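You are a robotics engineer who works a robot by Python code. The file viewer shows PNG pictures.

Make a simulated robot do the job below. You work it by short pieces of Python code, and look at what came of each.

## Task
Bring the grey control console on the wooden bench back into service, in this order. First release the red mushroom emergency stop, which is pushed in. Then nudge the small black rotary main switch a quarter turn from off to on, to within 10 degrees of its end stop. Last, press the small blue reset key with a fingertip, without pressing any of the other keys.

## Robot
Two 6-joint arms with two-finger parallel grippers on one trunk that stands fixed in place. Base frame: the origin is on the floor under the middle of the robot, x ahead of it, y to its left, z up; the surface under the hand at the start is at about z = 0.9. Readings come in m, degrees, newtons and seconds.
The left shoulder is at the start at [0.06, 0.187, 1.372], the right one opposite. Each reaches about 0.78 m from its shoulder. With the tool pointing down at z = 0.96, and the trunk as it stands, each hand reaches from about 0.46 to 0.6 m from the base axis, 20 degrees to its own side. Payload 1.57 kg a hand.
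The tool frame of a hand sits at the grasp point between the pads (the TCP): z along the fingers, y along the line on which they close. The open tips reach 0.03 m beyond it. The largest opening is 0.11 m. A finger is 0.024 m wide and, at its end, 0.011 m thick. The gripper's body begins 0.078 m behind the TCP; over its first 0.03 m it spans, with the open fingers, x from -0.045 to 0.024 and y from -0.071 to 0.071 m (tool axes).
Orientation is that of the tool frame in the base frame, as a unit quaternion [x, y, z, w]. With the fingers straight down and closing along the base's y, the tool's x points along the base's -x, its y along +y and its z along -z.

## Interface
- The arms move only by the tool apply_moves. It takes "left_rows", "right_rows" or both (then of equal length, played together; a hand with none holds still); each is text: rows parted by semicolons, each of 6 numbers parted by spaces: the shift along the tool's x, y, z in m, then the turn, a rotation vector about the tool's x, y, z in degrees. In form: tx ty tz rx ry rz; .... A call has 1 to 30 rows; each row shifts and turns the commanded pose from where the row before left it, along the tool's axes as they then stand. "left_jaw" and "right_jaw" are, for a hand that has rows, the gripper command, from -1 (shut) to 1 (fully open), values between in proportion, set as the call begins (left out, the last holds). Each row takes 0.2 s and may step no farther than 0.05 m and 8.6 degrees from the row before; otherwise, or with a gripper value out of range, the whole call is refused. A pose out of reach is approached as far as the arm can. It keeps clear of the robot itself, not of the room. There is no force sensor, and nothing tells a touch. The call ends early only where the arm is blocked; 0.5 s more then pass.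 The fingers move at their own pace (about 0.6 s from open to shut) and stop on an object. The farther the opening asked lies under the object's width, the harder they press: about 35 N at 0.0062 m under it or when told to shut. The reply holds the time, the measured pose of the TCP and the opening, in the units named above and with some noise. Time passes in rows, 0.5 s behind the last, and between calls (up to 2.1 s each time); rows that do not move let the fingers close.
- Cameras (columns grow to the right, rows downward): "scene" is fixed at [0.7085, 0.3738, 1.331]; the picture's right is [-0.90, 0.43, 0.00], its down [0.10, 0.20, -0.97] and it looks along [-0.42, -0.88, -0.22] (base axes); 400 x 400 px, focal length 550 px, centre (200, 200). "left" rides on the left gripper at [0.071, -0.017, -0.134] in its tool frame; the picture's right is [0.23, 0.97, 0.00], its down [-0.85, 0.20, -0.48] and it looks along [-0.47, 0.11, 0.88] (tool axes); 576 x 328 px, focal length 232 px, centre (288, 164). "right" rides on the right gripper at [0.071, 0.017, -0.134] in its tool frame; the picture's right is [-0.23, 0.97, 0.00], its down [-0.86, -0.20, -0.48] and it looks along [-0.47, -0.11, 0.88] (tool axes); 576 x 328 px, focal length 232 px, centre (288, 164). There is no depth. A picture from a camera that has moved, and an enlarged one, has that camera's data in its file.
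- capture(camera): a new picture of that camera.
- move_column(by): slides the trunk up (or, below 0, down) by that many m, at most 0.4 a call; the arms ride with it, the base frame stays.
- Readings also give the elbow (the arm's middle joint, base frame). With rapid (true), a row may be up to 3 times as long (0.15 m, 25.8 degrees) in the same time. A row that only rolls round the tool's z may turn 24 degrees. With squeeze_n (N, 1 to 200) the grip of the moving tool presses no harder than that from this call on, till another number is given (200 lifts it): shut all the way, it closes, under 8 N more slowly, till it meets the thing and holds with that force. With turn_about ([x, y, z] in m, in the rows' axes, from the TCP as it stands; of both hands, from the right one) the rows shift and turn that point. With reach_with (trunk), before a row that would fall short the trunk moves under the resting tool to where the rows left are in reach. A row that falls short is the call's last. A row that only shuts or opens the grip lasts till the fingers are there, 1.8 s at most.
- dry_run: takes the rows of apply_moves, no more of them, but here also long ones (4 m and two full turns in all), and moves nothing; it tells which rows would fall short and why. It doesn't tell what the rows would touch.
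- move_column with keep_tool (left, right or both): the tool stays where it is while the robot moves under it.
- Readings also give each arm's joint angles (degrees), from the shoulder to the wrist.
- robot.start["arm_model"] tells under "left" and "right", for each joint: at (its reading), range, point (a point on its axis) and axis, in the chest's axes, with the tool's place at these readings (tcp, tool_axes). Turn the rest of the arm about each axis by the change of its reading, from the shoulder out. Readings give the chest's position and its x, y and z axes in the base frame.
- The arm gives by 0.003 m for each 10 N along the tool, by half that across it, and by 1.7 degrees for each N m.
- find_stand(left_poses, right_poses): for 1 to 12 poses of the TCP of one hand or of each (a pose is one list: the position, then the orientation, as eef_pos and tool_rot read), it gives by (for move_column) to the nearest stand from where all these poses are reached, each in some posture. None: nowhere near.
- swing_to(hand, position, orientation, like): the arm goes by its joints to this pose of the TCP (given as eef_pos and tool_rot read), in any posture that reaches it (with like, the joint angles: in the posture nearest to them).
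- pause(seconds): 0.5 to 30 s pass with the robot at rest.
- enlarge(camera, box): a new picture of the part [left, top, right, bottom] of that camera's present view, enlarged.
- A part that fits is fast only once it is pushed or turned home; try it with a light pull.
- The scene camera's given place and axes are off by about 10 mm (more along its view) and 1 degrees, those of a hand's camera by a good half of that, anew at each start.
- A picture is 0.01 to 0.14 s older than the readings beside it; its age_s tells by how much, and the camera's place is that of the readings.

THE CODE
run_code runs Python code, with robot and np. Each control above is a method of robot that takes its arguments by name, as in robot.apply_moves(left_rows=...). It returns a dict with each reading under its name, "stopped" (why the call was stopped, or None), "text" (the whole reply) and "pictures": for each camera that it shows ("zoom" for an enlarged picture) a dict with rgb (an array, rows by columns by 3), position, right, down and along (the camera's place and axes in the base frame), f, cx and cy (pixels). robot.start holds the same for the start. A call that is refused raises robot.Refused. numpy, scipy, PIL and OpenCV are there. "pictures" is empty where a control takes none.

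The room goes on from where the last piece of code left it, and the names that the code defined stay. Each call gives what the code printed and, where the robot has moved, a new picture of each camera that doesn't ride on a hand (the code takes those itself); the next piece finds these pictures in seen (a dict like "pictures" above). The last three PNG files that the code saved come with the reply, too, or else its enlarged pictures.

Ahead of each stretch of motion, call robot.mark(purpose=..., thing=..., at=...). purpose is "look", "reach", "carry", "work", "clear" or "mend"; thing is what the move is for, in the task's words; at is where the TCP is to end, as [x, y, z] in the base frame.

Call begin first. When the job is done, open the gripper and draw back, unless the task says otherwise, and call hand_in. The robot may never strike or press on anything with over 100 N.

Request:
begin()

```text
The code runs in /workdir/runs/start0.
clock: 0.0
left_eef_pos: [0.3416, -0.0512, 1.358]
left_tool_rot: [0.0, 1.0, -0.001, 0.001]
left_opening: 0.11
left_joint angles: [-40.4, 17.1, 0.0, 88.0, 0.0, 74.9, 40.3]
left_elbow: [0.1464, 0.1146, 1.6353]
right_eef_pos: [0.2993, -0.3892, 1.3465]
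right_tool_rot: [0.0, 1.0, 0.001, 0.0]
right_opening: 0.11
right_joint angles: [40.1, 6.6, 0.0, 105.5, 0.0, 67.9, -40.0]
right_elbow: [0.1077, -0.2318, 1.6502]
trunk travel left (down, up): [-0.9, 0.09]
chest position: [-0.0004, -0.0016, 1.3712]
chest axes: [[1.0, 0.0, -0.0005], [0.0, 1.0, 0.0011], [0.0005, -0.0011, 1.0]]
at 0 s; pictures: scene
```

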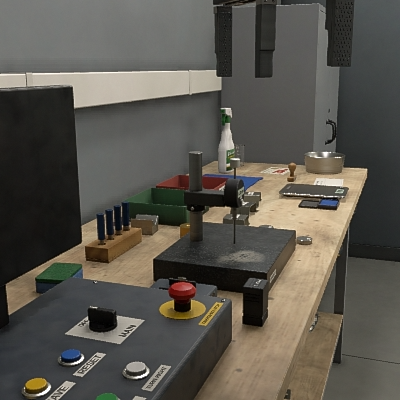

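```python
from PIL import Image
import json
def save(p,name,scale=1):
    im=Image.fromarray(np.asarray(p['rgb']).astype(np.uint8))
    if scale!=1: im=im.resize((im.width*scale,im.height*scale),Image.LANCZOS)
    im.save(name)
print(robot.start.keys())
print(robot.start['arm_model'])
L0=robot.capture(camera='left')['pictures']['left']
R0=robot.capture(camera='right')['pictures']['right']
S0=robot.capture(camera='scene')['pictures']['scene']
for p in (L0,R0,S0): print({k:v for k,v in p.items() if k!='rgb'})
save(L0,'L0.png',2);save(R0,'R0.png',2)
z=robot.enlarge(camera='scene',box=[0,240,280,400])
save(z['pictures']['zoom'],'Z0.png')
```

```text
dict_keys(['stopped', 'text', 'clock', 'left_eef_pos', 'left_tool_rot', 'left_opening', 'left_joint angles', 'left_elbow', 'right_eef_pos', 'right_tool_rot', 'right_opening', 'right_joint angles', 'right_elbow', 'trunk travel left (down, up)', 'chest position', 'chest axes', 'pictures', 'arm_model'])
{'left': {'at': [-40.38, 17.06, 0.0, 88.02, 0.0, 74.86, 40.31], 'range': [[-129.0, 129.0], [-18.0, 155.0], [0.0, 0.0], [2.0, 147.0], [-164.0, 164.0], [-55.0, 115.0], [-172.0, 172.0]], 'point': [[0.0593, 0.1888, -0.0998], [0.0593, 0.1889, 0.0002], [0.0784, 0.1727, 0.0821], [0.1473, 0.1142, 0.2636], [0.213, 0.0583, 0.275], [0.3388, -0.0486, 0.2308], [0.3389, -0.0488, 0.1608]], 'axis': [[-0.0005, 0.0011, 1.0], [0.6479, 0.7617, -0.0005], [0.0, 0.0, 0.0], [0.6479, 0.7617, -0.0005], [-0.7356, 0.6259, 0.2591], [0.6479, 0.7617, -0.0005], [-0.0014, 0.0018, 1.0]], 'slides': [False, False, False, False, False, False, False], 'tcp': [0.3391, -0.0491, -0.0122], 'tool_axes': [[-1.0, 0.0013, -0.0014], [0.0013, 1.0, -0.0018], [0.0014, -0.0018, -1.0]]}, 'right': {'at': [40.06, 6.55, 0.0, 105.53, -0.01, 67.92, -40.05], 'range': [[-129.0, 129.0], [-18.0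, 155.0], [0.0, 0.0], [2.0, 147.0], [-164.0, 164.0], [-55.0, 115.0], [-172.0, 172.0]], 'point': [[0.0593, -0.1859, -0.0994], [0.0593, -0.1858, 0.0006], [0.0667, -0.192, 0.0857], [0.1095, -0.2278, 0.2807], [0.1761, -0.2839, 0.2815], [0.2974, -0.3859, 0.2174], [0.2974, -0.3859, 0.1474]], 'axis': [[0.0005, -0.0011, -1.0], [0.6435, 0.7654, -0.0005], [0.0, 0.0, 0.0], [0.6435, 0.7654, -0.0005], [0.7095, -0.5967, -0.3749], [0.6435, 0.7654, -0.0006], [0.0005, -0.0012, -1.0]], 'slides': [False, False, False, False, False, False, False], 'tcp': [0.2975, -0.3861, -0.0256], 'tool_axes': [[-1.0, 0.0001, -0.0005], [0.0001, 1.0, -0.0012], [0.0005, -0.0012, -1.0]]}}
{'position': array([ 0.2702, -0.0688,  1.4932]), 'right': array([-0.2277,  0.9737,  0.0015]), 'down': array([0.8552, 0.1992, 0.4784]), 'along': array([ 0.4655,  0.1101, -0.8782]), 'f': 232.5, 'cx': 288.0, 'cy': 164.0, 'age_s': 0.028}
{'position': array([ 0.228 , -0.3729,  1.4802]), 'right': array([ 2.282e-01,  9.736e-01, -5.000e-04]), 'down': array([ 0.8559, -0.2003,  0.4769]), 'along': array([ 0.4642, -0.1093, -0.8789]), 'f': 232.5, 'cx': 288.0, 'cy': 164.0, 'age_s': 0.032}
{'position': array([0.7085, 0.3738, 1.331 ]), 'right': array([-0.9043,  0.427 ,  0.    ]), 'down': array([ 0.0952,  0.2016, -0.9748]), 'along': array([-0.4162, -0.8815, -0.223 ]), 'f': 549.5, 'cx': 200.0, 'cy': 200.0, 'age_s': 0.106}
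at 0 s; pictures: L0.png, R0.png, Z0.png
```

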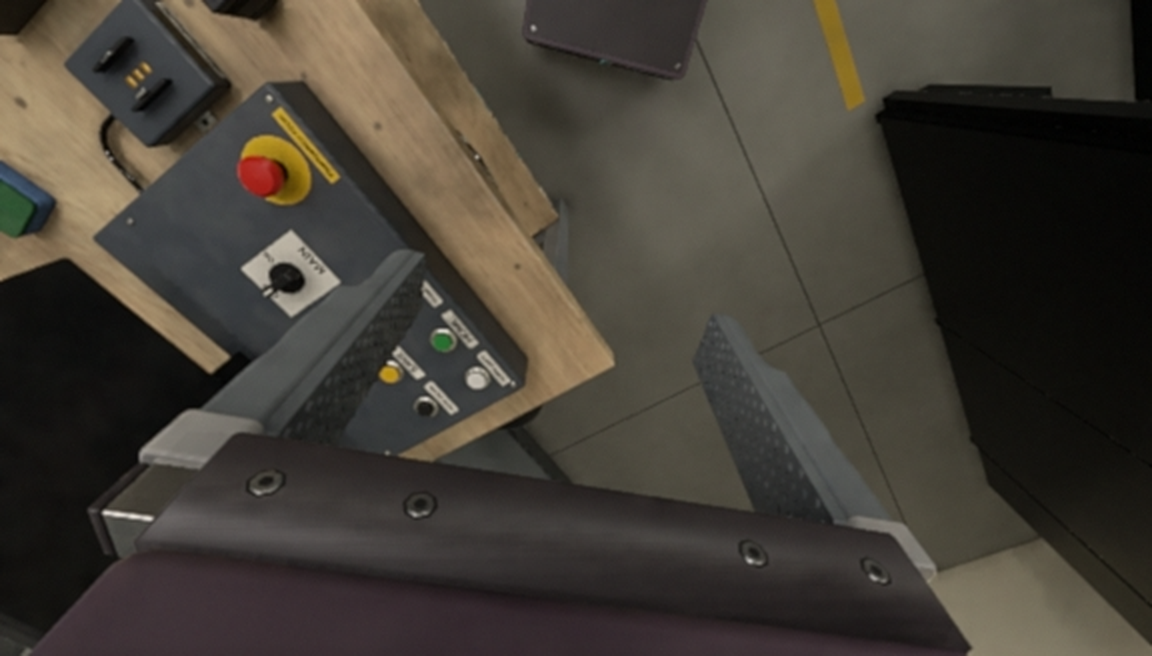

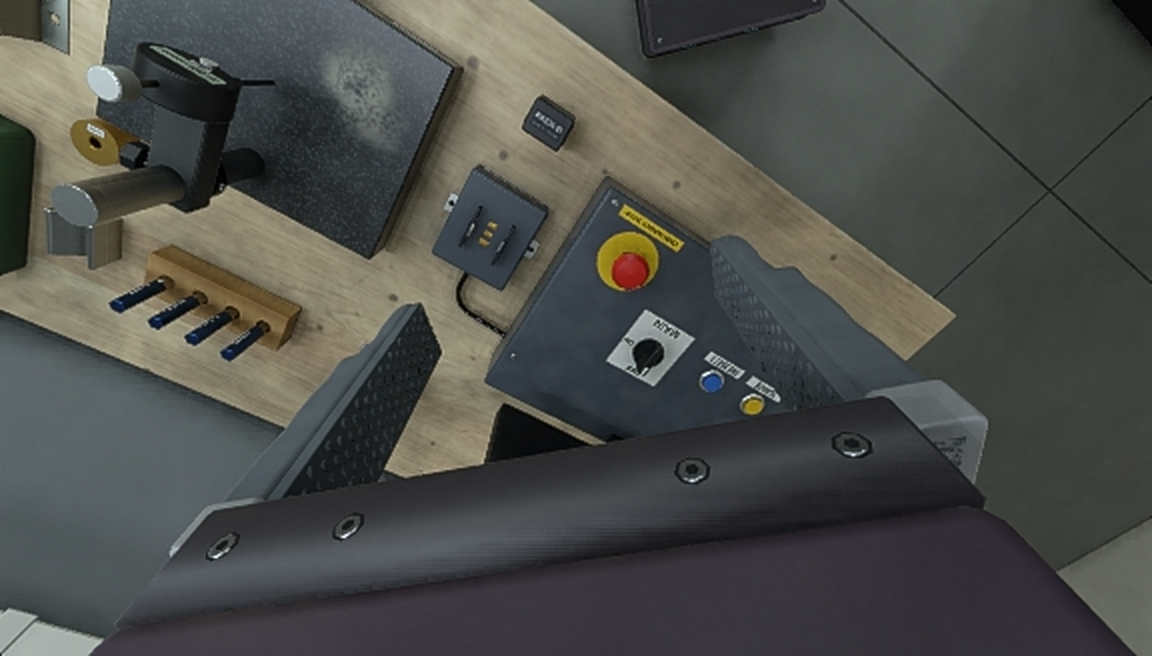

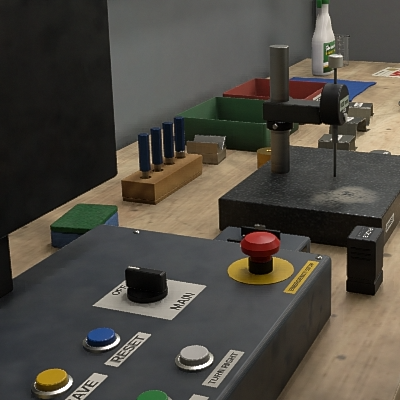

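```python
def zoom(cam,box,name=None):
    z=robot.enlarge(camera=cam,box=box)['pictures']['zoom']
    if name: save(z,name, 2 if z['rgb'].shape[1]<500 else 1)
    return z
ZS1=zoom('scene',[150,265,230,345],'a.png')
ZS2=zoom('scene',[55,290,155,390],'b.png')
ZR1=zoom('right',[270,85,420,215],'c.png')
for p in (ZS1,ZS2,ZR1): print(p['rgb'].shape,{k:v for k,v in p.items() if k!='rgb'})
```

```text
(400, 400, 3) {'position': array([0.7085, 0.3738, 1.331 ]), 'right': array([-0.9043,  0.427 ,  0.    ]), 'down': array([ 0.0952,  0.2016, -0.9748]), 'along': array([-0.4162, -0.8815, -0.223 ]), 'f': 2747.5, 'cx': 250.0, 'cy': -325.0, 'age_s': 0.106}
(400, 400, 3) {'position': array([0.7085, 0.3738, 1.331 ]), 'right': array([-0.9043,  0.427 ,  0.    ]), 'down': array([ 0.0952,  0.2016, -0.9748]), 'along': array([-0.4162, -0.8815, -0.223 ]), 'f': 2198.0, 'cx': 580.0, 'cy': -360.0, 'age_s': 0.106}
(328, 576, 3) {'position': array([ 0.228 , -0.3729,  1.4802]), 'right': array([ 2.282e-01,  9.736e-01, -5.000e-04]), 'down': array([ 0.8559, -0.2003,  0.4769]), 'along': array([ 0.4642, -0.1093, -0.8789]), 'f': 586.7, 'cx': 144.2, 'cy': 199.3, 'age_s': 0.032}
at 0 s; pictures: a.png, b.png, c.png
```

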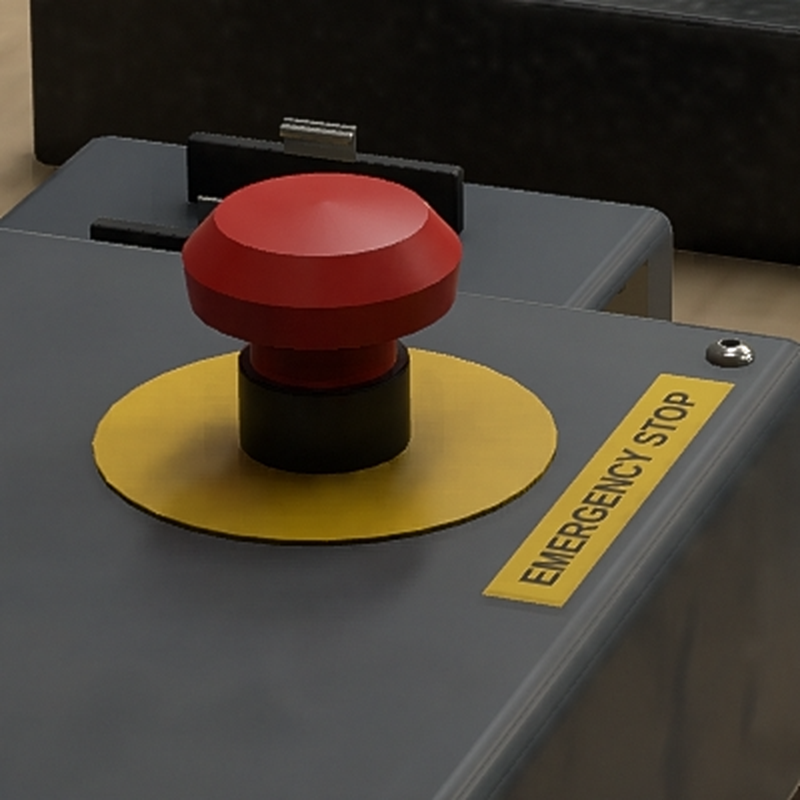

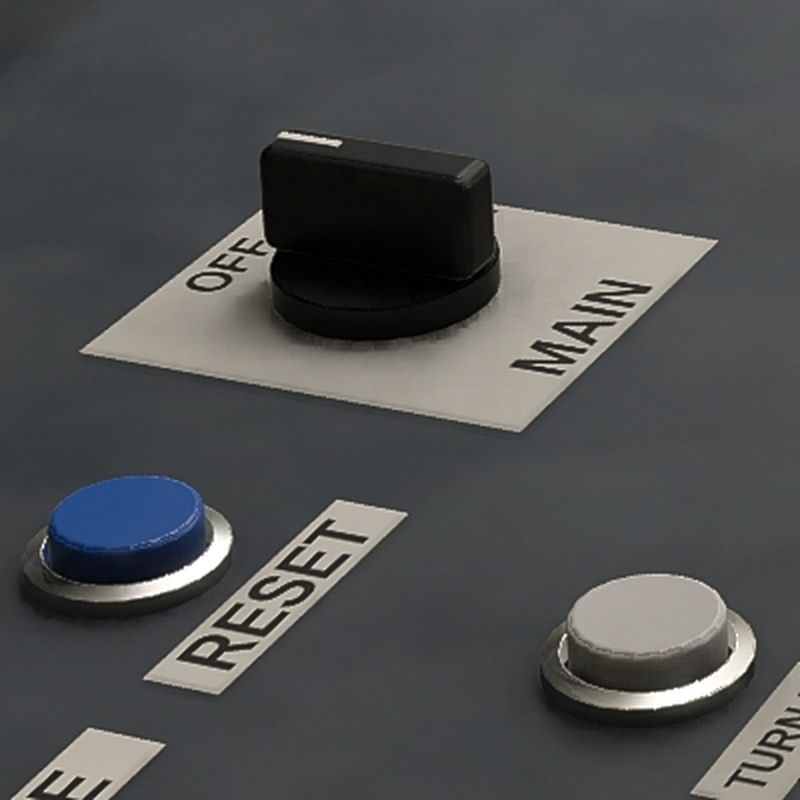

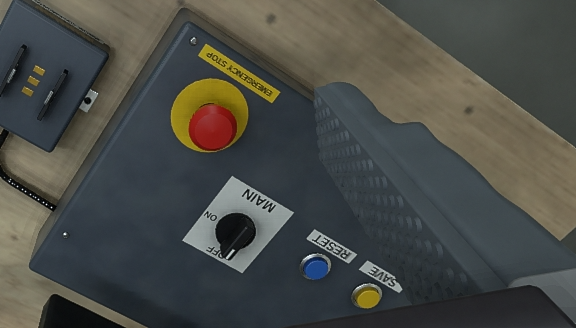

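```python
ZR2=zoom('right',[290,95,370,155],'a.png')
ZR3=zoom('right',[295,150,395,215],'b.png')
ZL1=zoom('left',[100,35,200,165],'c.png')
for p in (ZR2,ZR3,ZL1): print(p['rgb'].shape,{k:v for k,v in p.items() if k!='rgb'})
```

```text
(328, 576, 3) {'position': array([ 0.228 , -0.3729,  1.4802]), 'right': array([ 2.282e-01,  9.736e-01, -5.000e-04]), 'down': array([ 0.8559, -0.2003,  0.4769]), 'along': array([ 0.4642, -0.1093, -0.8789]), 'f': 1271.2, 'cx': 58.4, 'cy': 377.2, 'age_s': 0.032}
(328, 576, 3) {'position': array([ 0.228 , -0.3729,  1.4802]), 'right': array([ 2.282e-01,  9.736e-01, -5.000e-04]), 'down': array([ 0.8559, -0.2003,  0.4769]), 'along': array([ 0.4642, -0.1093, -0.8789]), 'f': 1173.4, 'cx': 0.4, 'cy': 70.6, 'age_s': 0.032}
(328, 576, 3) {'position': array([ 0.2702, -0.0688,  1.4932]), 'right': array([-0.2277,  0.9737,  0.0015]), 'down': array([0.8552, 0.1992, 0.4784]), 'along': array([ 0.4655,  0.1101, -0.8782]), 'f': 586.7, 'cx': 636.2, 'cy': 325.5, 'age_s': 0.028}
at 0 s; pictures: a.png, b.png, c.png
```

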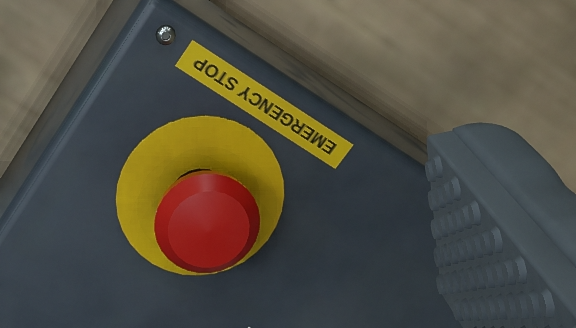

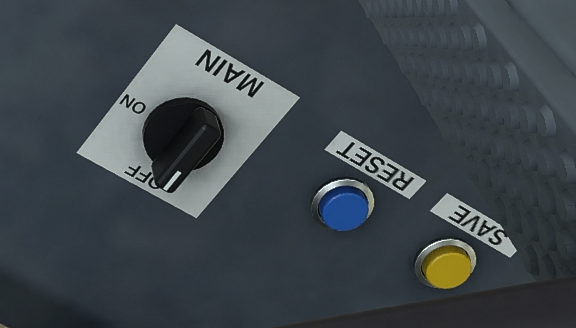

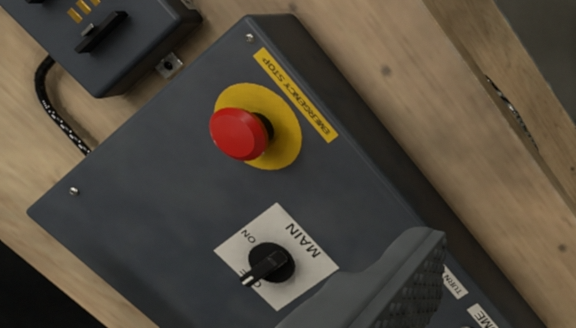

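```python
from scipy.spatial.transform import Rotation as Rot
from scipy.optimize import least_squares
np.set_printoptions(precision=4,suppress=True)
def ray(p,u,v):
    d=np.array(p['along'])+np.array(p['right'])*(u-p['cx'])/p['f']+np.array(p['down'])*(v-p['cy'])/p['f']
    return np.array(p['position'],float),d/np.linalg.norm(d)
def proj(p,X):
    d=np.array(X)-np.array(p['position'])
    z=d@np.array(p['along'])
    return np.array([p['cx']+p['f']*(d@np.array(p['right']))/z,p['cy']+p['f']*(d@np.array(p['down']))/z])
def tri(obs):
    A=np.zeros((3,3));b=np.zeros(3);rs=[]
    for p,u,v in obs:
        o,d=ray(p,u,v);M=np.eye(3)-np.outer(d,d);A+=M;b+=M@o;rs.append((o,M))
    X=np.linalg.solve(A,b)
    return X,[round(float(np.linalg.norm(M@(X-o)))*1000,1) for o,M in rs]
F={
'plateM':[(ZS2,260,215.5),(ZR3,299,97),(ZL1,340,268)],
'plateN':[(ZS2,359,120.5),(ZR3,176,24),(ZL1,277,202)],
'plateOff':[(ZS2,39.5,175.5),(ZR3,197,218),(ZL1,277,311)],
'plateOn':[(ZR3,77,152),(ZL1,213,249)],
'cap':[(ZS1,163,104),(ZR2,208,230),(ZL1,233,134)],
'lab_E_near':[(ZS1,281,303),(ZR2,354,145),(ZL1,338,135)],
'lab_E_far':[(ZS1,241,297.5),(ZR2,336,168),(ZL1,329,144)],
'lab_P_near':[(ZS1,367.5,191.5),(ZR2,192,40),(ZL1,263,47)],
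'lab_P_far':[(ZS1,331,187),(ZR2,175,65),(ZL1,253,56)],
'screw':[(ZS1,365,173),(ZR2,165,35),(ZL1,249,37)],
'blue':[(ZS2,63,256),(ZR3,345,210)],
'mark':[(ZS2,155,69),(ZR3,174,181),(ZL1,248,280)],
}
for k,o in F.items():
    print(k,*tri(o), 'hands only', tri([x for x in o if x[0] is not ZS1 and x[0] is not ZS2])[0] if len([x for x in o if x[0] is not ZS1 and x[0] is not ZS2])>1 else '')
```

```text
plateM [ 0.5313 -0.2883  0.9852] [16.4, 9.7, 10.2] hands only [ 0.5482 -0.2944  0.9707]
plateN [ 0.4782 -0.3403  0.9867] [16.9, 9.4, 10.7] hands only [ 0.493  -0.3481  0.9731]
plateOff [ 0.5905 -0.3478  0.9862] [15.3, 8.9, 10.2] hands only [ 0.6095 -0.3553  0.9715]
plateOn [ 0.5536 -0.409   0.9732] [2.4, 2.4] hands only [ 0.5536 -0.409   0.9732]
cap [ 0.4142 -0.3501  1.0246] [17.3, 10.0, 10.7] hands only [ 0.4276 -0.3589  1.0106]
lab_E_near [ 0.4073 -0.286   0.9863] [18.8, 9.8, 11.3] hands only [ 0.4192 -0.2929  0.9759]
lab_E_far [ 0.416  -0.294   0.9863] [18.6, 9.7, 11.7] hands only [ 0.4287 -0.3011  0.9741]
lab_P_near [ 0.3513 -0.3415  0.9877] [19.5, 9.9, 12.2] hands only [ 0.3623 -0.3501  0.9762]
lab_P_far [ 0.3596 -0.3497  0.9877] [19.3, 9.7, 12.3] hands only [ 0.3709 -0.3585  0.9758]
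screw [ 0.3467 -0.3513  0.989 ] [19.1, 9.9, 11.7] hands only [ 0.3576 -0.3601  0.9768]
blue [ 0.5931 -0.2782  0.9894] [11.0, 11.0] hands only 
mark [ 0.5465 -0.3561  1.0137] [15.1, 9.0, 10.1] hands only [ 0.564  -0.364   0.9994]
at 0 s; pictures: none, as the robot has not moved
```

```python
ZS3=zoom('scene',[200,0,370,100],'a.png')
ZS4=zoom('scene',[0,70,270,340],'b.png')
ZL2=zoom('left',[0,100,300,328],'c.png')
for p in (ZS3,ZS4,ZL2): print(p['rgb'].shape,{k:v for k,v in p.items() if k in('f','cx','cy')})
print(tri([(S0,81,243),(L0,33.5,129.5),(R0,251,201.5)]))
print(tri([(L0,33.5,129.5),(R0,251,201.5)]))
```

```text
(400, 400, 3) {'f': 1292.9, 'cx': 0.0, 'cy': 470.6}
(400, 400, 3) {'f': 814.1, 'cx': 296.3, 'cy': 192.6}
(328, 576, 3) {'f': 334.5, 'cx': 414.3, 'cy': 92.1}
(array([ 0.5233, -0.5184,  1.06  ]), [14.3, 13.8, 9.3])
(array([ 0.5469, -0.5385,  1.0365]), [4.8, 4.8])
at 0 s; pictures: a.png, b.png, c.png
```

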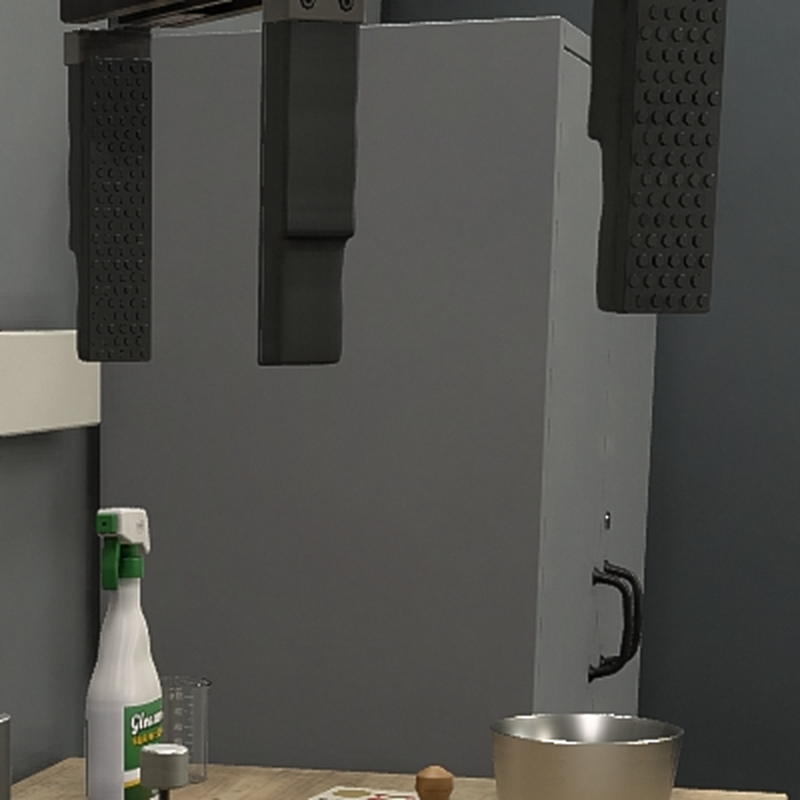

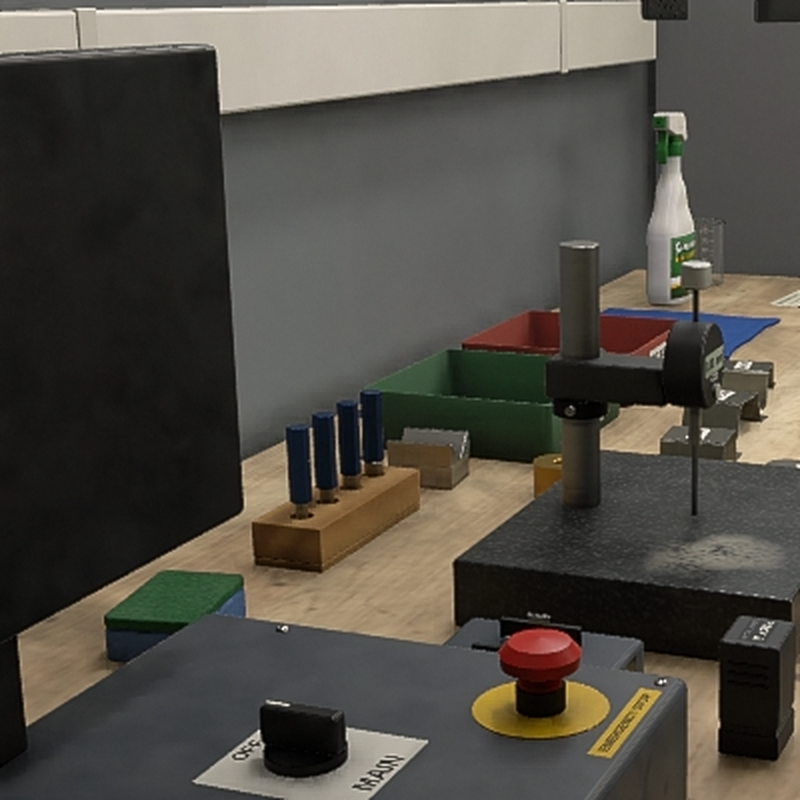

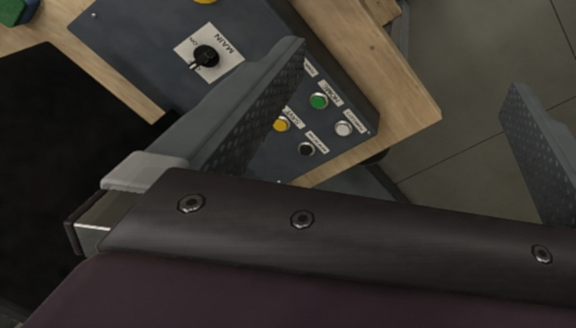

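```python
ZRa=zoom('right',[170,140,250,200],'a.png')
ZRb=zoom('right',[335,105,415,165],'b.png')
ZLa=zoom('left',[165,110,385,200],'c.png')
for p in (ZRa,ZRb,ZLa): print(p['rgb'].shape,{k:v for k,v in p.items() if k in('f','cx','cy')})
st=robot.start
def TR(r,h='right'):
    return np.array(r[h+'_eef_pos'],float),Rot.from_quat(r[h+'_tool_rot']).as_matrix()
for h,ps in (('right',(ZRa,ZRb)),('left',(ZLa,))):
    t,R=TR(st,h)
    for p in ps:
        print(h,[ (sx,sy,proj(p,t+R@np.array([sx*0.012,sy*0.055,0.03])).round(1)) for sx in(-1,1) for sy in (-1,1)])
    print('scene',[ (sx,sy,(2*proj(ZS3,t+R@np.array([sx*0.012,sy*0.055,0.03]))).round(1)) for sx in(-1,1) for sy in (-1,1)])
```

```text
(328, 576, 3) {'f': 1271.2, 'cx': 714.4, 'cy': 131.2}
(328, 576, 3) {'f': 1271.2, 'cx': -187.6, 'cy': 322.5}
(328, 576, 3) {'f': 608.8, 'cx': 322.0, 'cy': 187.6}
right [(-1, -1, array([378.8, 180.9])), (-1, 1, array([1119.8,   27.9])), (1, -1, array([319.1,  38.3])), (1, 1, array([1105.1, -135.3]))]
right [(-1, -1, array([-523.2,  372.2])), (-1, 1, array([217.8, 219.2])), (1, -1, array([-582.9,  229.6])), (1, 1, array([203.1,  56. ]))]
scene [(-1, -1, array([ 28.9, 393.4])), (-1, 1, array([185.6, 398. ])), (1, -1, array([ 90.9, 392.9])), (1, 1, array([253.2, 397.4]))]
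left [(-1, -1, array([133.2, 136.6])), (-1, 1, array([484.9, 209. ])), (1, -1, array([140.5,  59. ])), (1, 1, array([513.3, 141.2]))]
scene [(-1, -1, array([524.4, 363.1])), (-1, 1, array([887.4, 367. ])), (1, -1, array([611.9, 363.1])), (1, 1, array([984.9, 366.9]))]
at 0 s; pictures: a.png, b.png, c.png
```

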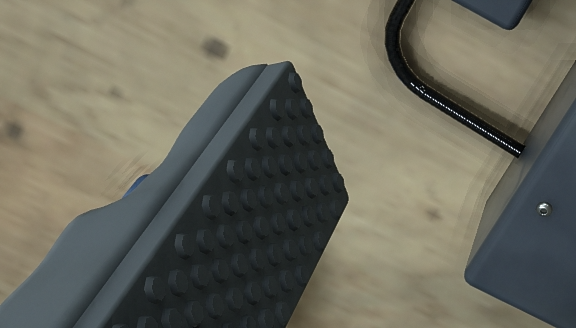

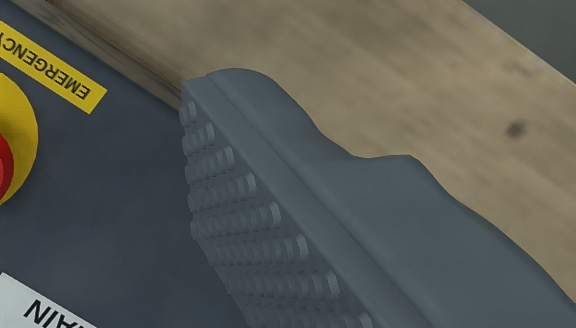

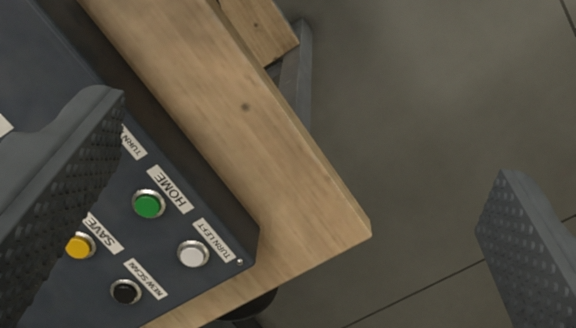

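```python
def camR(p):
    M=np.array([p['right'],p['down'],p['along']],float).T
    U,_,Vt=np.linalg.svd(M);return U@Vt
def corr(p,c):
    R=camR(p);R2=R@Rot.from_rotvec(c[3:]).as_matrix()
    q=dict(p);q['position']=np.array(p['position'])+R@c[:3];q['right'],q['down'],q['along']=R2.T
    return q
OBS=[] # (feature, cam, pic, u, v, sigma_px)
camof={id(x):'scene' for x in (ZS1,ZS2,ZS3,ZS4,S0)}
camof.update({id(x):'right' for x in (ZR1,ZR2,ZR3,ZRa,ZRb,R0)});camof.update({id(x):'left' for x in (ZL1,ZL2,ZLa,L0)})
for k,o in F.items():
    for p,u,v in o: OBS.append((k,camof[id(p)],p,u,v,{'scene':2.5,'right':2.0,'left':1.3}[camof[id(p)]]*(2 if k in('cap','mark','screw') else 1)))
KN=[] # known points
tr,Rr=TR(st,'right');tl,Rl=TR(st,'left')
def tip(t,R,sx,sy,w=0.055): return t+R@np.array([sx*0.0115,sy*w,0.03])
KN+=[(tip(tr,Rr,1,-1),'right',ZRa,290,61,4),(tip(tr,Rr,-1,-1),'right',ZRa,349,199,4),(tip(tr,Rr,1,1),'right',ZRb,181,80,4),(tip(tr,Rr,-1,1),'right',ZRb,192,236,4)]
KN+=[(tip(tl,Rl,1,-1),'left',ZLa,124,90,3),(tip(tl,Rl,1,1),'left',ZLa,502,169,3),(tip(tl,Rl,-1,1),'left',ZLa,476,231,3)]
KN+=[(tip(tr,Rr,-1,-1),'scene',ZS3,92/2,361/2,2),(tip(tr,Rr,1,-1),'scene',ZS3,151/2,361/2,2),(tip(tr,Rr,-1,1),'scene',ZS3,258/2,363/2,2),(tip(tl,Rl,-1,-1),'scene',ZS3,622/2,313/2,2),(tip(tl,Rl,1,-1),'scene',ZS3,710/2,313/2,2)]
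def BA(verbose=True):
    names=sorted({o[0] for o in OBS});cams=['scene','left','right']
    X0=[]
    for n in names:
        ob=[(o[2],o[3],o[4]) for o in OBS if o[0]==n];X0.append(tri(ob)[0])
    x0=np.r_[np.zeros(18),np.ravel(X0)]
    sig=np.r_[[.008,.008,.015],[np.radians(.8)]*3,([.004]*3+[np.radians(.5)]*3)*2]
    def res(x):
        C={c:x[6*i:6*i+6] for i,c in enumerate(cams)};P=dict(zip(names,x[18:].reshape(-1,3)))
        r=[x[:18]/sig];cache={}
        def g(p,c):
            if id(p) not in cache: cache[id(p)]=corr(p,C[c])
            return cache[id(p)]
        for n,c,p,u,v,s in OBS: r.append((proj(g(p,c),P[n])-[u,v])/s)
        for X,c,p,u,v,s in KN: r.append((proj(g(p,c),X)-[u,v])/s)
        return np.concatenate(r)
    s=least_squares(res,x0,x_scale=0.01,loss='soft_l1',f_scale=2.0)
    x=s.x;C={c:x[6*i:6*i+6] for i,c in enumerate(cams)};P=dict(zip(names,x[18:].reshape(-1,3)))
    sd=np.sqrt(np.diag(np.linalg.inv(s.jac.T@s.jac)))[18:].reshape(-1,3)
    if verbose:
        for c in cams: print(c,C[c][:3]*1000,np.degrees(C[c][3:]))
        for n,e in zip(names,sd): print(n,P[n],(e*1000).round(1))
        r=res(x)[18:].reshape(-1,2)
        print('rms',np.sqrt((r**2).mean()),[(o[0] if isinstance(o[0],str) else 'kn',o[1],rr.round(1)) for o,rr in zip(OBS+KN,r) if np.abs(rr).max()>1.8])
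    return C,P
C,P=BA()
```

```text
scene [-10.375    3.4136  16.7662] [-0.2134 -0.761   0.3885]
left [ 4.0384 -7.5254  0.994 ] [ 0.0923 -0.1247  0.3571]
right [ 3.0286 -1.6548  1.8173] [ 0.4154  0.2134 -0.1293]
blue [ 0.6016 -0.2755  0.9858] [3.1 2.5 3.4]
cap [ 0.4182 -0.353   1.015 ] [2.2 2.1 2.9]
lab_E_far [ 0.4193 -0.2961  0.978 ] [2.3 1.9 2.9]
lab_E_near [ 0.4106 -0.288   0.9782] [2.2 1.9 2.9]
lab_P_far [ 0.3628 -0.3529  0.9782] [2.1 1.9 2.8]
lab_P_near [ 0.3545 -0.3446  0.9784] [2.1 1.9 2.8]
mark [ 0.5512 -0.3578  1.0049] [2.8 2.6 3.4]
plateM [ 0.535  -0.2895  0.9776] [2.7 2.2 3.2]
plateN [ 0.4823 -0.3424  0.9778] [2.4 2.2 3.1]
plateOff [ 0.5949 -0.3491  0.978 ] [2.9 2.5 3.4]
plateOn [ 0.5404 -0.4017  0.9796] [3.2 2.6 4.3]
screw [ 0.3499 -0.3546  0.9796] [2.3 2.2 3.1]
rms 0.2360804419511741 []
at 0 s; pictures: none, as the robot has not moved
```

```python
Rdown=np.array([[-1,0,0],[0,1,0],[0,0,-1.]])
def Ryaw(deg): return Rot.from_euler('z',deg,degrees=True).as_matrix()@Rdown
def pose(p,yaw): return list(map(float,p))+list(map(float,Rot.from_matrix(Ryaw(yaw)).as_quat()))
poses=[pose([.418,-.353,1.02],-45),pose([.418,-.353,1.10],-45),pose([.538,-.346,1.08],-45),pose([.538,-.346,1.015],-45),pose([.538,-.346,1.015],-90),pose([.538,-.346,1.015],-135),pose([.538,-.346,1.07],-135),pose([.602,-.2755,1.005],-135),pose([.602,-.2755,1.005],-90),pose([.602,-.2755,1.10],-135)]
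r=robot.find_stand(right_poses=poses);print(r['text'])
# sizes
Sc=corr(ZS1,C['scene'])
def onplane(p,u,v,z):
    o,d=ray(p,u,v);return o+d*(z-o[2])/d[2]
cap=P['cap']
for z in np.arange(0.978,1.02,0.004): print(round(z,3),2*proj(Sc,[cap[0],cap[1],z]))
print('px/mm',2*Sc['f']/((cap-Sc['position'])@Sc['along'])/1000)
Rc=corr(R0,C['right']);Lc=corr(L0,C['left']);S0c=corr(S0,C['scene'])
print('monitor corner',tri([(S0c,81,243),(Lc,33.5,129.5),(Rc,251,201.5)]))
print('dial col top',tri([(S0c,195.5,153),(Rc,37,102)]))
print('sensor top',tri([(S0c,256,284),(Rc,274,62)]))
```

```text
by: None
0.978 [330.5435 440.7639]
0.982 [330.1009 415.9707]
0.986 [329.6573 391.1228]
0.99 [329.2127 366.2201]
0.994 [328.7671 341.2624]
0.998 [328.3205 316.2496]
1.002 [327.8729 291.1814]
1.006 [327.4244 266.0577]
1.01 [326.9748 240.8782]
1.014 [326.5243 215.6429]
1.018 [326.0727 190.3515]
px/mm 6.733271389499007
monitor corner (array([ 0.5295, -0.5244,  1.048 ]), [0.7, 2.2, 1.9])
dial col top (array([ 0.2255, -0.7277,  1.152 ]), [2.0, 2.0])
sensor top (array([ 0.2605, -0.4054,  0.9715]), [0.8, 0.8])
at 0 s; pictures: scene
```

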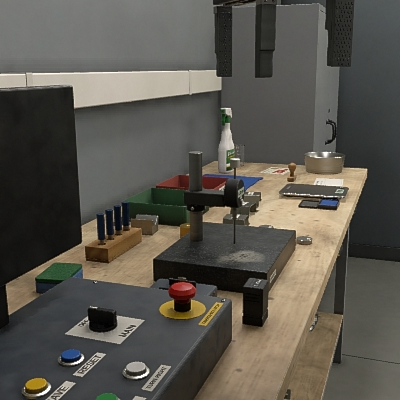

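```python
for p in poses: print(np.round(p[:3],3),robot.find_stand(right_poses=[p])['text'])
print(robot.find_stand(right_poses=poses[:7])['text'])
am=st['arm_model']['right']
def fk(q,col=0.0):
    T=np.eye(4)
    for a0,pt,ax,a in zip(am['at'],am['point'],am['axis'],q):
        ax=np.array(ax,float)
        if np.linalg.norm(ax)<.5: continue
        R=Rot.from_rotvec(ax/np.linalg.norm(ax)*np.radians(a-a0)).as_matrix();M=np.eye(4);M[:3,:3]=R;M[:3,3]=pt-R@np.array(pt);T=T@M
    p=T[:3,:3]@np.array(am['tcp'])+T[:3,3];R=T[:3,:3]@np.array(am['tool_axes']).T
    return p+np.array(st['chest position'])+[0,0,col],R
def ik(p,R,col,q0=None):
    idx=[0,1,3,4,5,6];q0=np.array(am['at'] if q0 is None else q0,float)
    def f(x):
        q=q0.copy();q[idx]=x;pp,RR=fk(q,col);return np.r_[(pp-p)*1000,np.degrees(Rot.from_matrix(RR@R.T).as_rotvec())*3]
    rg=np.array(am['range'])[idx]
    s=least_squares(f,q0[idx],bounds=(rg[:,0],rg[:,1]));q=q0.copy();q[idx]=s.x;return q.round(1),round(np.linalg.norm(s.fun),1)
for col in (-0.05,-0.1,-0.15,-0.2):
    print(col)
    for p in poses[:7]: print('  ',np.round(p[:3],3),*ik(np.array(p[:3]),Rot.from_quat(p[3:]).as_matrix(),col))
```

```text
[ 0.418 -0.353  1.02 ] by: 0.0
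[ 0.418 -0.353  1.1  ] by: 0.0
[ 0.538 -0.346  1.08 ] by: 0.0
[ 0.538 -0.346  1.015] by: -0.1
[ 0.538 -0.346  1.015] by: -0.1
[ 0.538 -0.346  1.015] by: -0.1
[ 0.538 -0.346  1.07 ] by: 0.0
[ 0.602 -0.276  1.005] by: None
[ 0.602 -0.276  1.005] by: None
[ 0.602 -0.276  1.1  ] by: None
by: -0.1
-0.05
   [ 0.418 -0.353  1.02 ] [24.8 52.7  0.  99.2  0.1 28.2 20.2] 0.0
   [ 0.418 -0.353  1.1  ] [ 24.8  40.6   0.  100.4   0.1  39.1  20.2] 0.0
   [ 0.538 -0.346  1.08 ] [18.3 63.4  0.  56.6  0.1 60.  26.7] 0.0
   [ 0.538 -0.346  1.015] [18.3 71.9  0.  54.2  0.1 53.9 26.6] 0.0
   [ 0.538 -0.346  1.015] [18.3 71.9  0.  54.2  0.1 53.9 71.7] 0.0
   [ 0.538 -0.346  1.015] [ 18.3  71.9   0.   54.2   0.1  53.9 116.7] 0.0
   [ 0.538 -0.346  1.07 ] [ 18.3  64.6   0.   56.6   0.1  58.9 116.7] 0.0
-0.1
   [ 0.418 -0.353  1.02 ] [ 24.8  44.9   0.  100.5   0.1  34.7  20.2] 0.0
   [ 0.418 -0.353  1.1  ] [24.8 34.3  0.  98.5  0.1 47.2 20.2] 0.0
   [ 0.538 -0.346  1.08 ] [18.3 58.5  0.  55.1  0.1 66.5 26.7] 0.0
   [ 0.538 -0.346  1.015] [18.3 65.2  0.  56.5  0.1 58.3 26.6] 0.0
   [ 0.538 -0.346  1.015] [18.3 65.2  0.  56.5  0.1 58.3 71.7] 0.0
   [ 0.538 -0.346  1.015] [ 18.3  65.2   0.   56.5   0.1  58.3 116.7] 0.0
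   [ 0.538 -0.346  1.07 ] [ 18.3  59.4   0.   55.6   0.1  65.  116.7] 0.0
-0.15
   [ 0.418 -0.353  1.02 ] [24.8 38.   0.  99.9  0.1 42.2 20.2] 0.0
   [ 0.418 -0.353  1.1  ] [24.8 29.1  0.  94.7  0.  56.2 20.2] 0.0
   [ 0.538 -0.346  1.08 ] [18.3 55.2  0.  50.3  0.  74.6 26.7] 0.0
   [ 0.538 -0.346  1.015] [18.3 59.8  0.  55.9  0.1 64.4 26.7] 0.0
   [ 0.538 -0.346  1.015] [18.3 59.8  0.  55.9  0.1 64.4 71.7] 0.0
   [ 0.538 -0.346  1.015] [ 18.3  59.8   0.   55.9   0.1  64.4 116.7] 0.0
   [ 0.538 -0.346  1.07 ] [ 18.3  55.7   0.   51.5   0.   72.8 116.7] 0.0
-0.2
   [ 0.418 -0.353  1.02 ] [24.8 32.1  0.  97.3  0.1 50.7 20.2] 0.0
   [ 0.418 -0.353  1.1  ] [24.8 25.4  0.  88.8  0.  65.8 20.2] 0.0
   [ 0.538 -0.346  1.08 ] [18.3 54.3  0.  40.7  0.  85.  26.7] 0.0
   [ 0.538 -0.346  1.015] [18.3 56.   0.  52.1  0.  72.  26.7] 0.0
   [ 0.538 -0.346  1.015] [18.3 56.   0.  52.1  0.  72.  71.7] 0.0
   [ 0.538 -0.346  1.015] [ 18.3  56.    0.   52.1   0.   72.  116.7] 0.0
   [ 0.538 -0.346  1.07 ] [ 18.3  54.2   0.   43.2   0.   82.7 116.7] 0.0
at 0 s; pictures: scene
```

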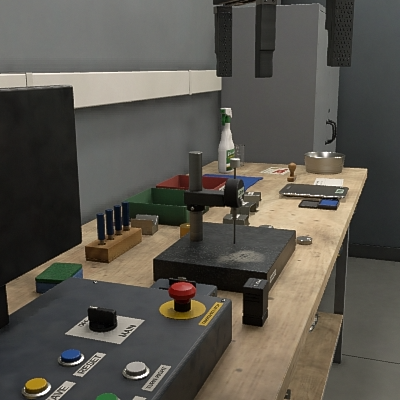

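```python
def rows_from(p0,R0_,wps):
    out=[];p=np.array(p0,float);R=np.array(R0_)
    for pn,Rn in wps:
        t=R.T@(np.array(pn)-p);w=np.degrees(Rot.from_matrix(R.T@Rn).as_rotvec())
        out.append(' '.join(f'{x:.5f}' for x in t)+' '+' '.join(f'{x:.3f}' for x in w));p=np.array(pn,float);R=Rn
    return '; '.join(out)
def ease(n): 
    s=np.arange(1,n+1)/n;return 0.35*s+0.65*(3*s**2-2*s**3)
def seg(p0,Ra,p1,Rb,n,ctrl=None,e=True):
    w=Rot.from_matrix(Ra.T@Rb).as_rotvec();out=[];p0=np.array(p0,float);p1=np.array(p1,float)
    for s in (ease(n) if e else np.arange(1,n+1)/n):
        if ctrl is None: p=p0+(p1-p0)*s
        elif len(np.shape(ctrl))==1: p=(1-s)**2*p0+2*s*(1-s)*np.array(ctrl)+s*s*p1
        else: p=(1-s)**3*p0+3*s*(1-s)**2*np.array(ctrl[0])+3*s*s*(1-s)*np.array(ctrl[1])+s**3*p1
        out.append((p,Ra@Rot.from_rotvec(w*s).as_matrix()))
    return out
def jaw(o): return float(np.clip(o/0.055-1,-1,1))
def show(r):
    p,R=TR(r);print('t',r['clock'],'stopped',r['stopped'],'pos',p,'err mm',((p-cmd[0])*1000).round(1),'rot err',np.degrees(Rot.from_matrix(R@cmd[1].T).as_rotvec()).round(2),'open',r['right_opening'],r['right_joint angles'])
def go(wps,j=None,**kw):
    global cmd,last
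    rows=rows_from(cmd[0],cmd[1],wps)
    if j is not None: kw['right_jaw']=j
    r=robot.apply_moves(right_rows=rows,**kw);cmd=(np.array(wps[-1][0],float),wps[-1][1]);last=r;show(r);return r
tgt=np.array([.418,-.353,1.085])
robot.mark(purpose='reach',thing='red mushroom emergency stop',at=[.418,-.353,1.02])
r=robot.move_column(by=-0.1);print(r['text'])
cmd=TR(r)
wps=seg(cmd[0],cmd[1],tgt,Ryaw(-45),9,ctrl=[.41,-.356,1.20])
d=robot.dry_run(right_rows=rows_from(*cmd,wps));print(d['text'])
```

```text
clock: 1.8
left_eef_pos: [0.3401, -0.0526, 1.2597]
left_tool_rot: [0.0, 1.0, 0.0, 0.001]
left_opening: 0.11
left_joint angles: [-40.4, 17.2, 0.0, 88.3, 0.0, 74.5, 40.3]
left_elbow: [0.1497, 0.113, 1.537]
right_eef_pos: [0.2987, -0.3888, 1.245]
right_tool_rot: [0.0, 1.0, 0.001, -0.001]
right_opening: 0.11
right_joint angles: [40.1, 6.7, 0.0, 105.8, 0.0, 67.6, -40.1]
right_elbow: [0.1114, -0.2306, 1.5576]
trunk travel left (down, up): [-0.8, 0.19]
chest position: [0.0003, -0.0009, 1.273]
chest axes: [[1.0, 0.0, -0.0004], [0.0, 1.0, 0.001], [0.0004, -0.001, 1.0]]
every row is in reach
at 2 s; pictures: scene
```

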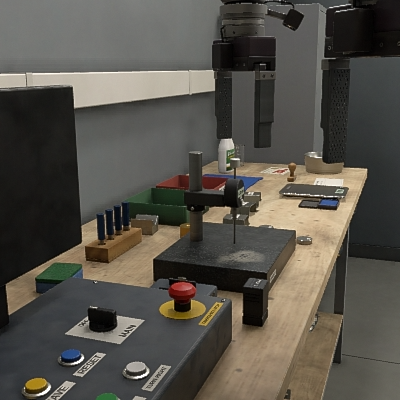

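```python
ZR4=zoom('right',[270,95,410,255],'d.png')
cmd=(np.array([.2990,-.3890,1.2460]),Rdown.copy())
wps=seg(cmd[0],cmd[1],tgt,Ryaw(-45),9,ctrl=[.41,-.356,1.20])
r1=go(wps,j=jaw(0.07))
R1=robot.capture(camera='right')['pictures']['right'];save(R1,'a.png',2)
ZS5=zoom('scene',[120,215,240,335],'b.png')
for p in (ZR4,R1,ZS5): print({k:v for k,v in p.items() if k!='rgb'})
```

```text
t 4.3 stopped None pos [ 0.4183 -0.3524  1.0832] err mm [ 0.3  0.6 -1.8] rot err [-0.02  0.26  0.23] open 0.07 [24.5, 36.0, 0.0, 100.2, -0.4, 43.9, 20.7]
{'position': array([ 0.2269, -0.3732,  1.3791]), 'right': array([0.2262, 0.9741, 0.0022]), 'down': array([ 0.8561, -0.1999,  0.4764]), 'along': array([ 0.4645, -0.1059, -0.8792]), 'f': 476.7, 'cx': 181.4, 'cy': 141.4, 'age_s': 0.044}
{'position': array([ 0.3797, -0.2912,  1.2176]), 'right': array([ 0.8489,  0.5286, -0.0051]), 'down': array([ 0.4658, -0.7435,  0.4798]), 'along': array([ 0.2498, -0.4096, -0.8774]), 'f': 232.5, 'cx': 288.0, 'cy': 164.0, 'age_s': 0.043}
{'position': array([0.7085, 0.3738, 1.331 ]), 'right': array([-0.9043,  0.427 ,  0.    ]), 'down': array([ 0.0952,  0.2016, -0.9748]), 'along': array([-0.4162, -0.8815, -0.223 ]), 'f': 1831.7, 'cx': 266.7, 'cy': -50.0, 'age_s': 0.117}
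at 4 s; pictures: scene, d.png, a.png, b.png
```

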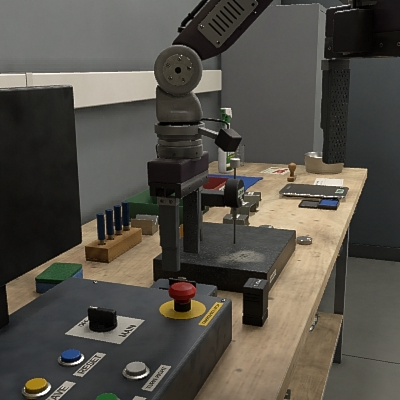

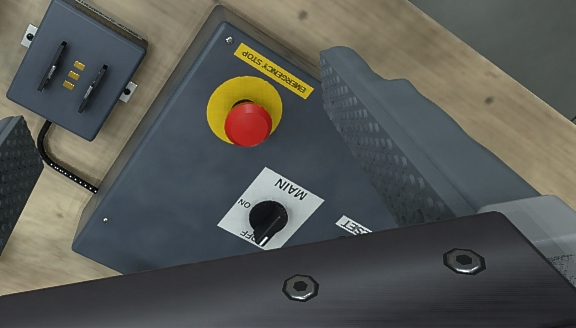

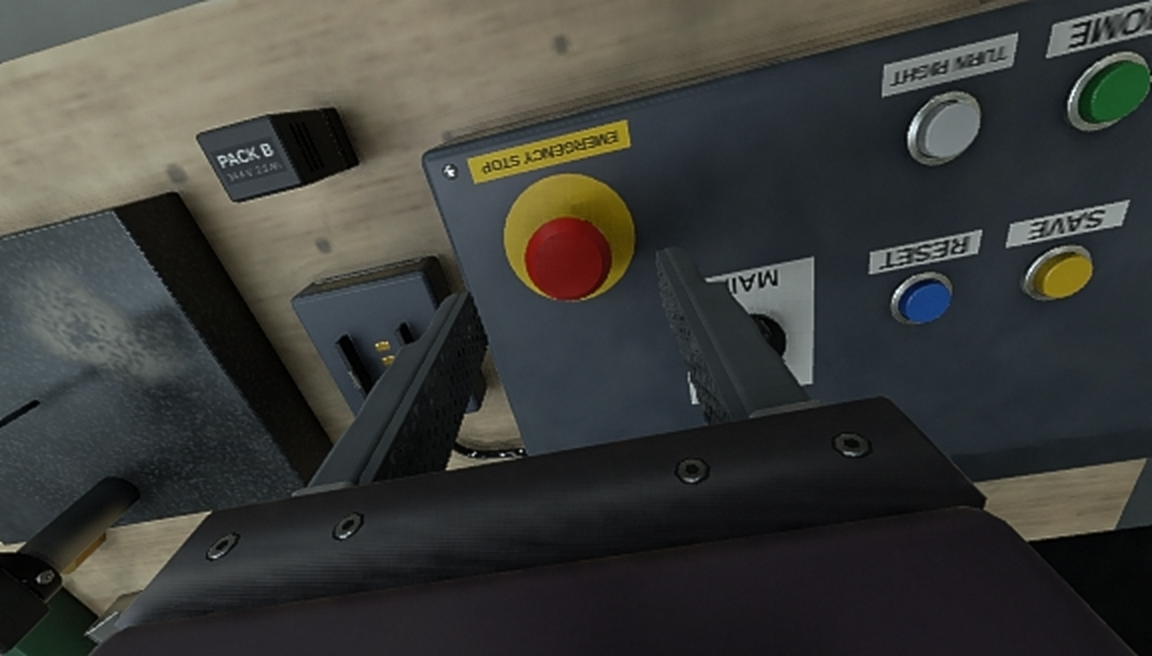

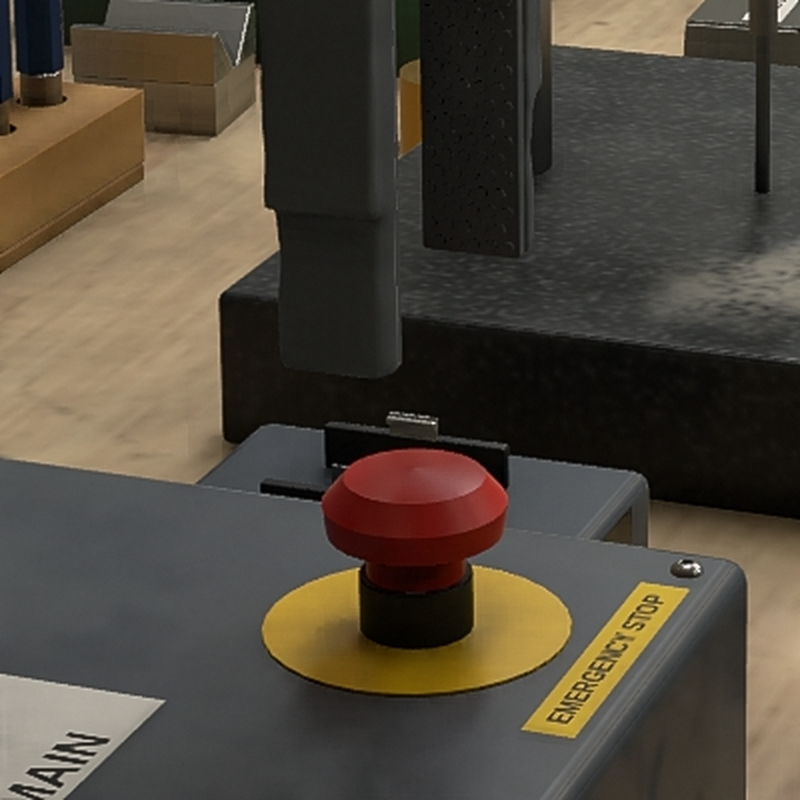

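```python
ZR5=zoom('right',[210,50,360,160],'a.png')
ZR6=zoom('right',[340,100,520,200],'b.png')
for p in (ZR5,ZR6): print({k:v for k,v in p.items() if k in('f','cx','cy')})
for p in (ZR4,ZR5,ZR6):
    q=corr(p,C['right']);print({k:proj(q,v).round(1).tolist() for k,v in P.items()})
t1,Rr1=TR(r1)
print([ (sx,sy,(2*proj(corr(ZS5,C['scene']),tip(t1,Rr1,sx,sy,.035))).round(1)) for sx in(-1,1) for sy in (-1,1)])
print([ (sx,sy,(proj(corr(ZR5,C['right']),tip(t1,Rr1,sx,sy,.035))).round(1)) for sx in(-1,1) for sy in (-1,1)])
save(ZR5,'a.png',2);save(ZR6,'b.png',2);save(ZR4,'c.png',2)
```

```text
{'f': 693.4, 'cx': 296.9, 'cy': 339.9}
{'f': 744.1, 'cx': -166.4, 'cy': 208.8}
{'blue': [344.7, 253.8], 'cap': [249.2, 130.9], 'lab_E_far': [306.1, 100.9], 'lab_E_near': [314.1, 90.5], 'lab_P_far': [233.7, 55.9], 'lab_P_near': [241.6, 44.7], 'mark': [264.0, 243.2], 'plateM': [324.2, 201.6], 'plateN': [265.3, 168.6], 'plateOff': [273.9, 256.1], 'plateOn': [217.1, 226.8], 'screw': [229.3, 42.5]}
{'blue': [831.7, 296.9], 'cap': [288.1, 241.0], 'lab_E_far': [386.5, 59.0], 'lab_E_near': [379.1, 19.7], 'lab_P_far': [147.5, 117.5], 'lab_P_near': [135.6, 81.1], 'mark': [588.8, 424.5], 'plateM': [661.4, 227.0], 'plateN': [452.5, 270.7], 'plateOff': [658.2, 418.5], 'plateOn': [474.9, 450.8], 'screw': [108.7, 101.0]}
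{'blue': [407.5, 162.7], 'cap': [-175.8, 102.7], 'lab_E_far': [-70.2, -92.7], 'lab_E_near': [-78.2, -134.8], 'lab_P_far': [-326.7, -29.9], 'lab_P_near': [-339.5, -68.9], 'mark': [146.8, 299.6], 'plateM': [224.7, 87.6], 'plateN': [0.6, 134.5], 'plateOff': [221.4, 293.1], 'plateOn': [24.6, 327.8], 'screw': [-368.3, -47.5]}
[(-1, -1, array([426.7, 256.9])), (-1, 1, array([304.5, 358.3])), (1, -1, array([520.4, 266.9])), (1, 1, array([404.8, 370.2]))]
[(-1, -1, array([170.3, 356.1])), (-1, 1, array([429.4, 302.5])), (1, -1, array([142. , 279.2])), (1, 1, array([416.3, 218.8]))]
at 4 s; pictures: a.png, b.png, c.png
```

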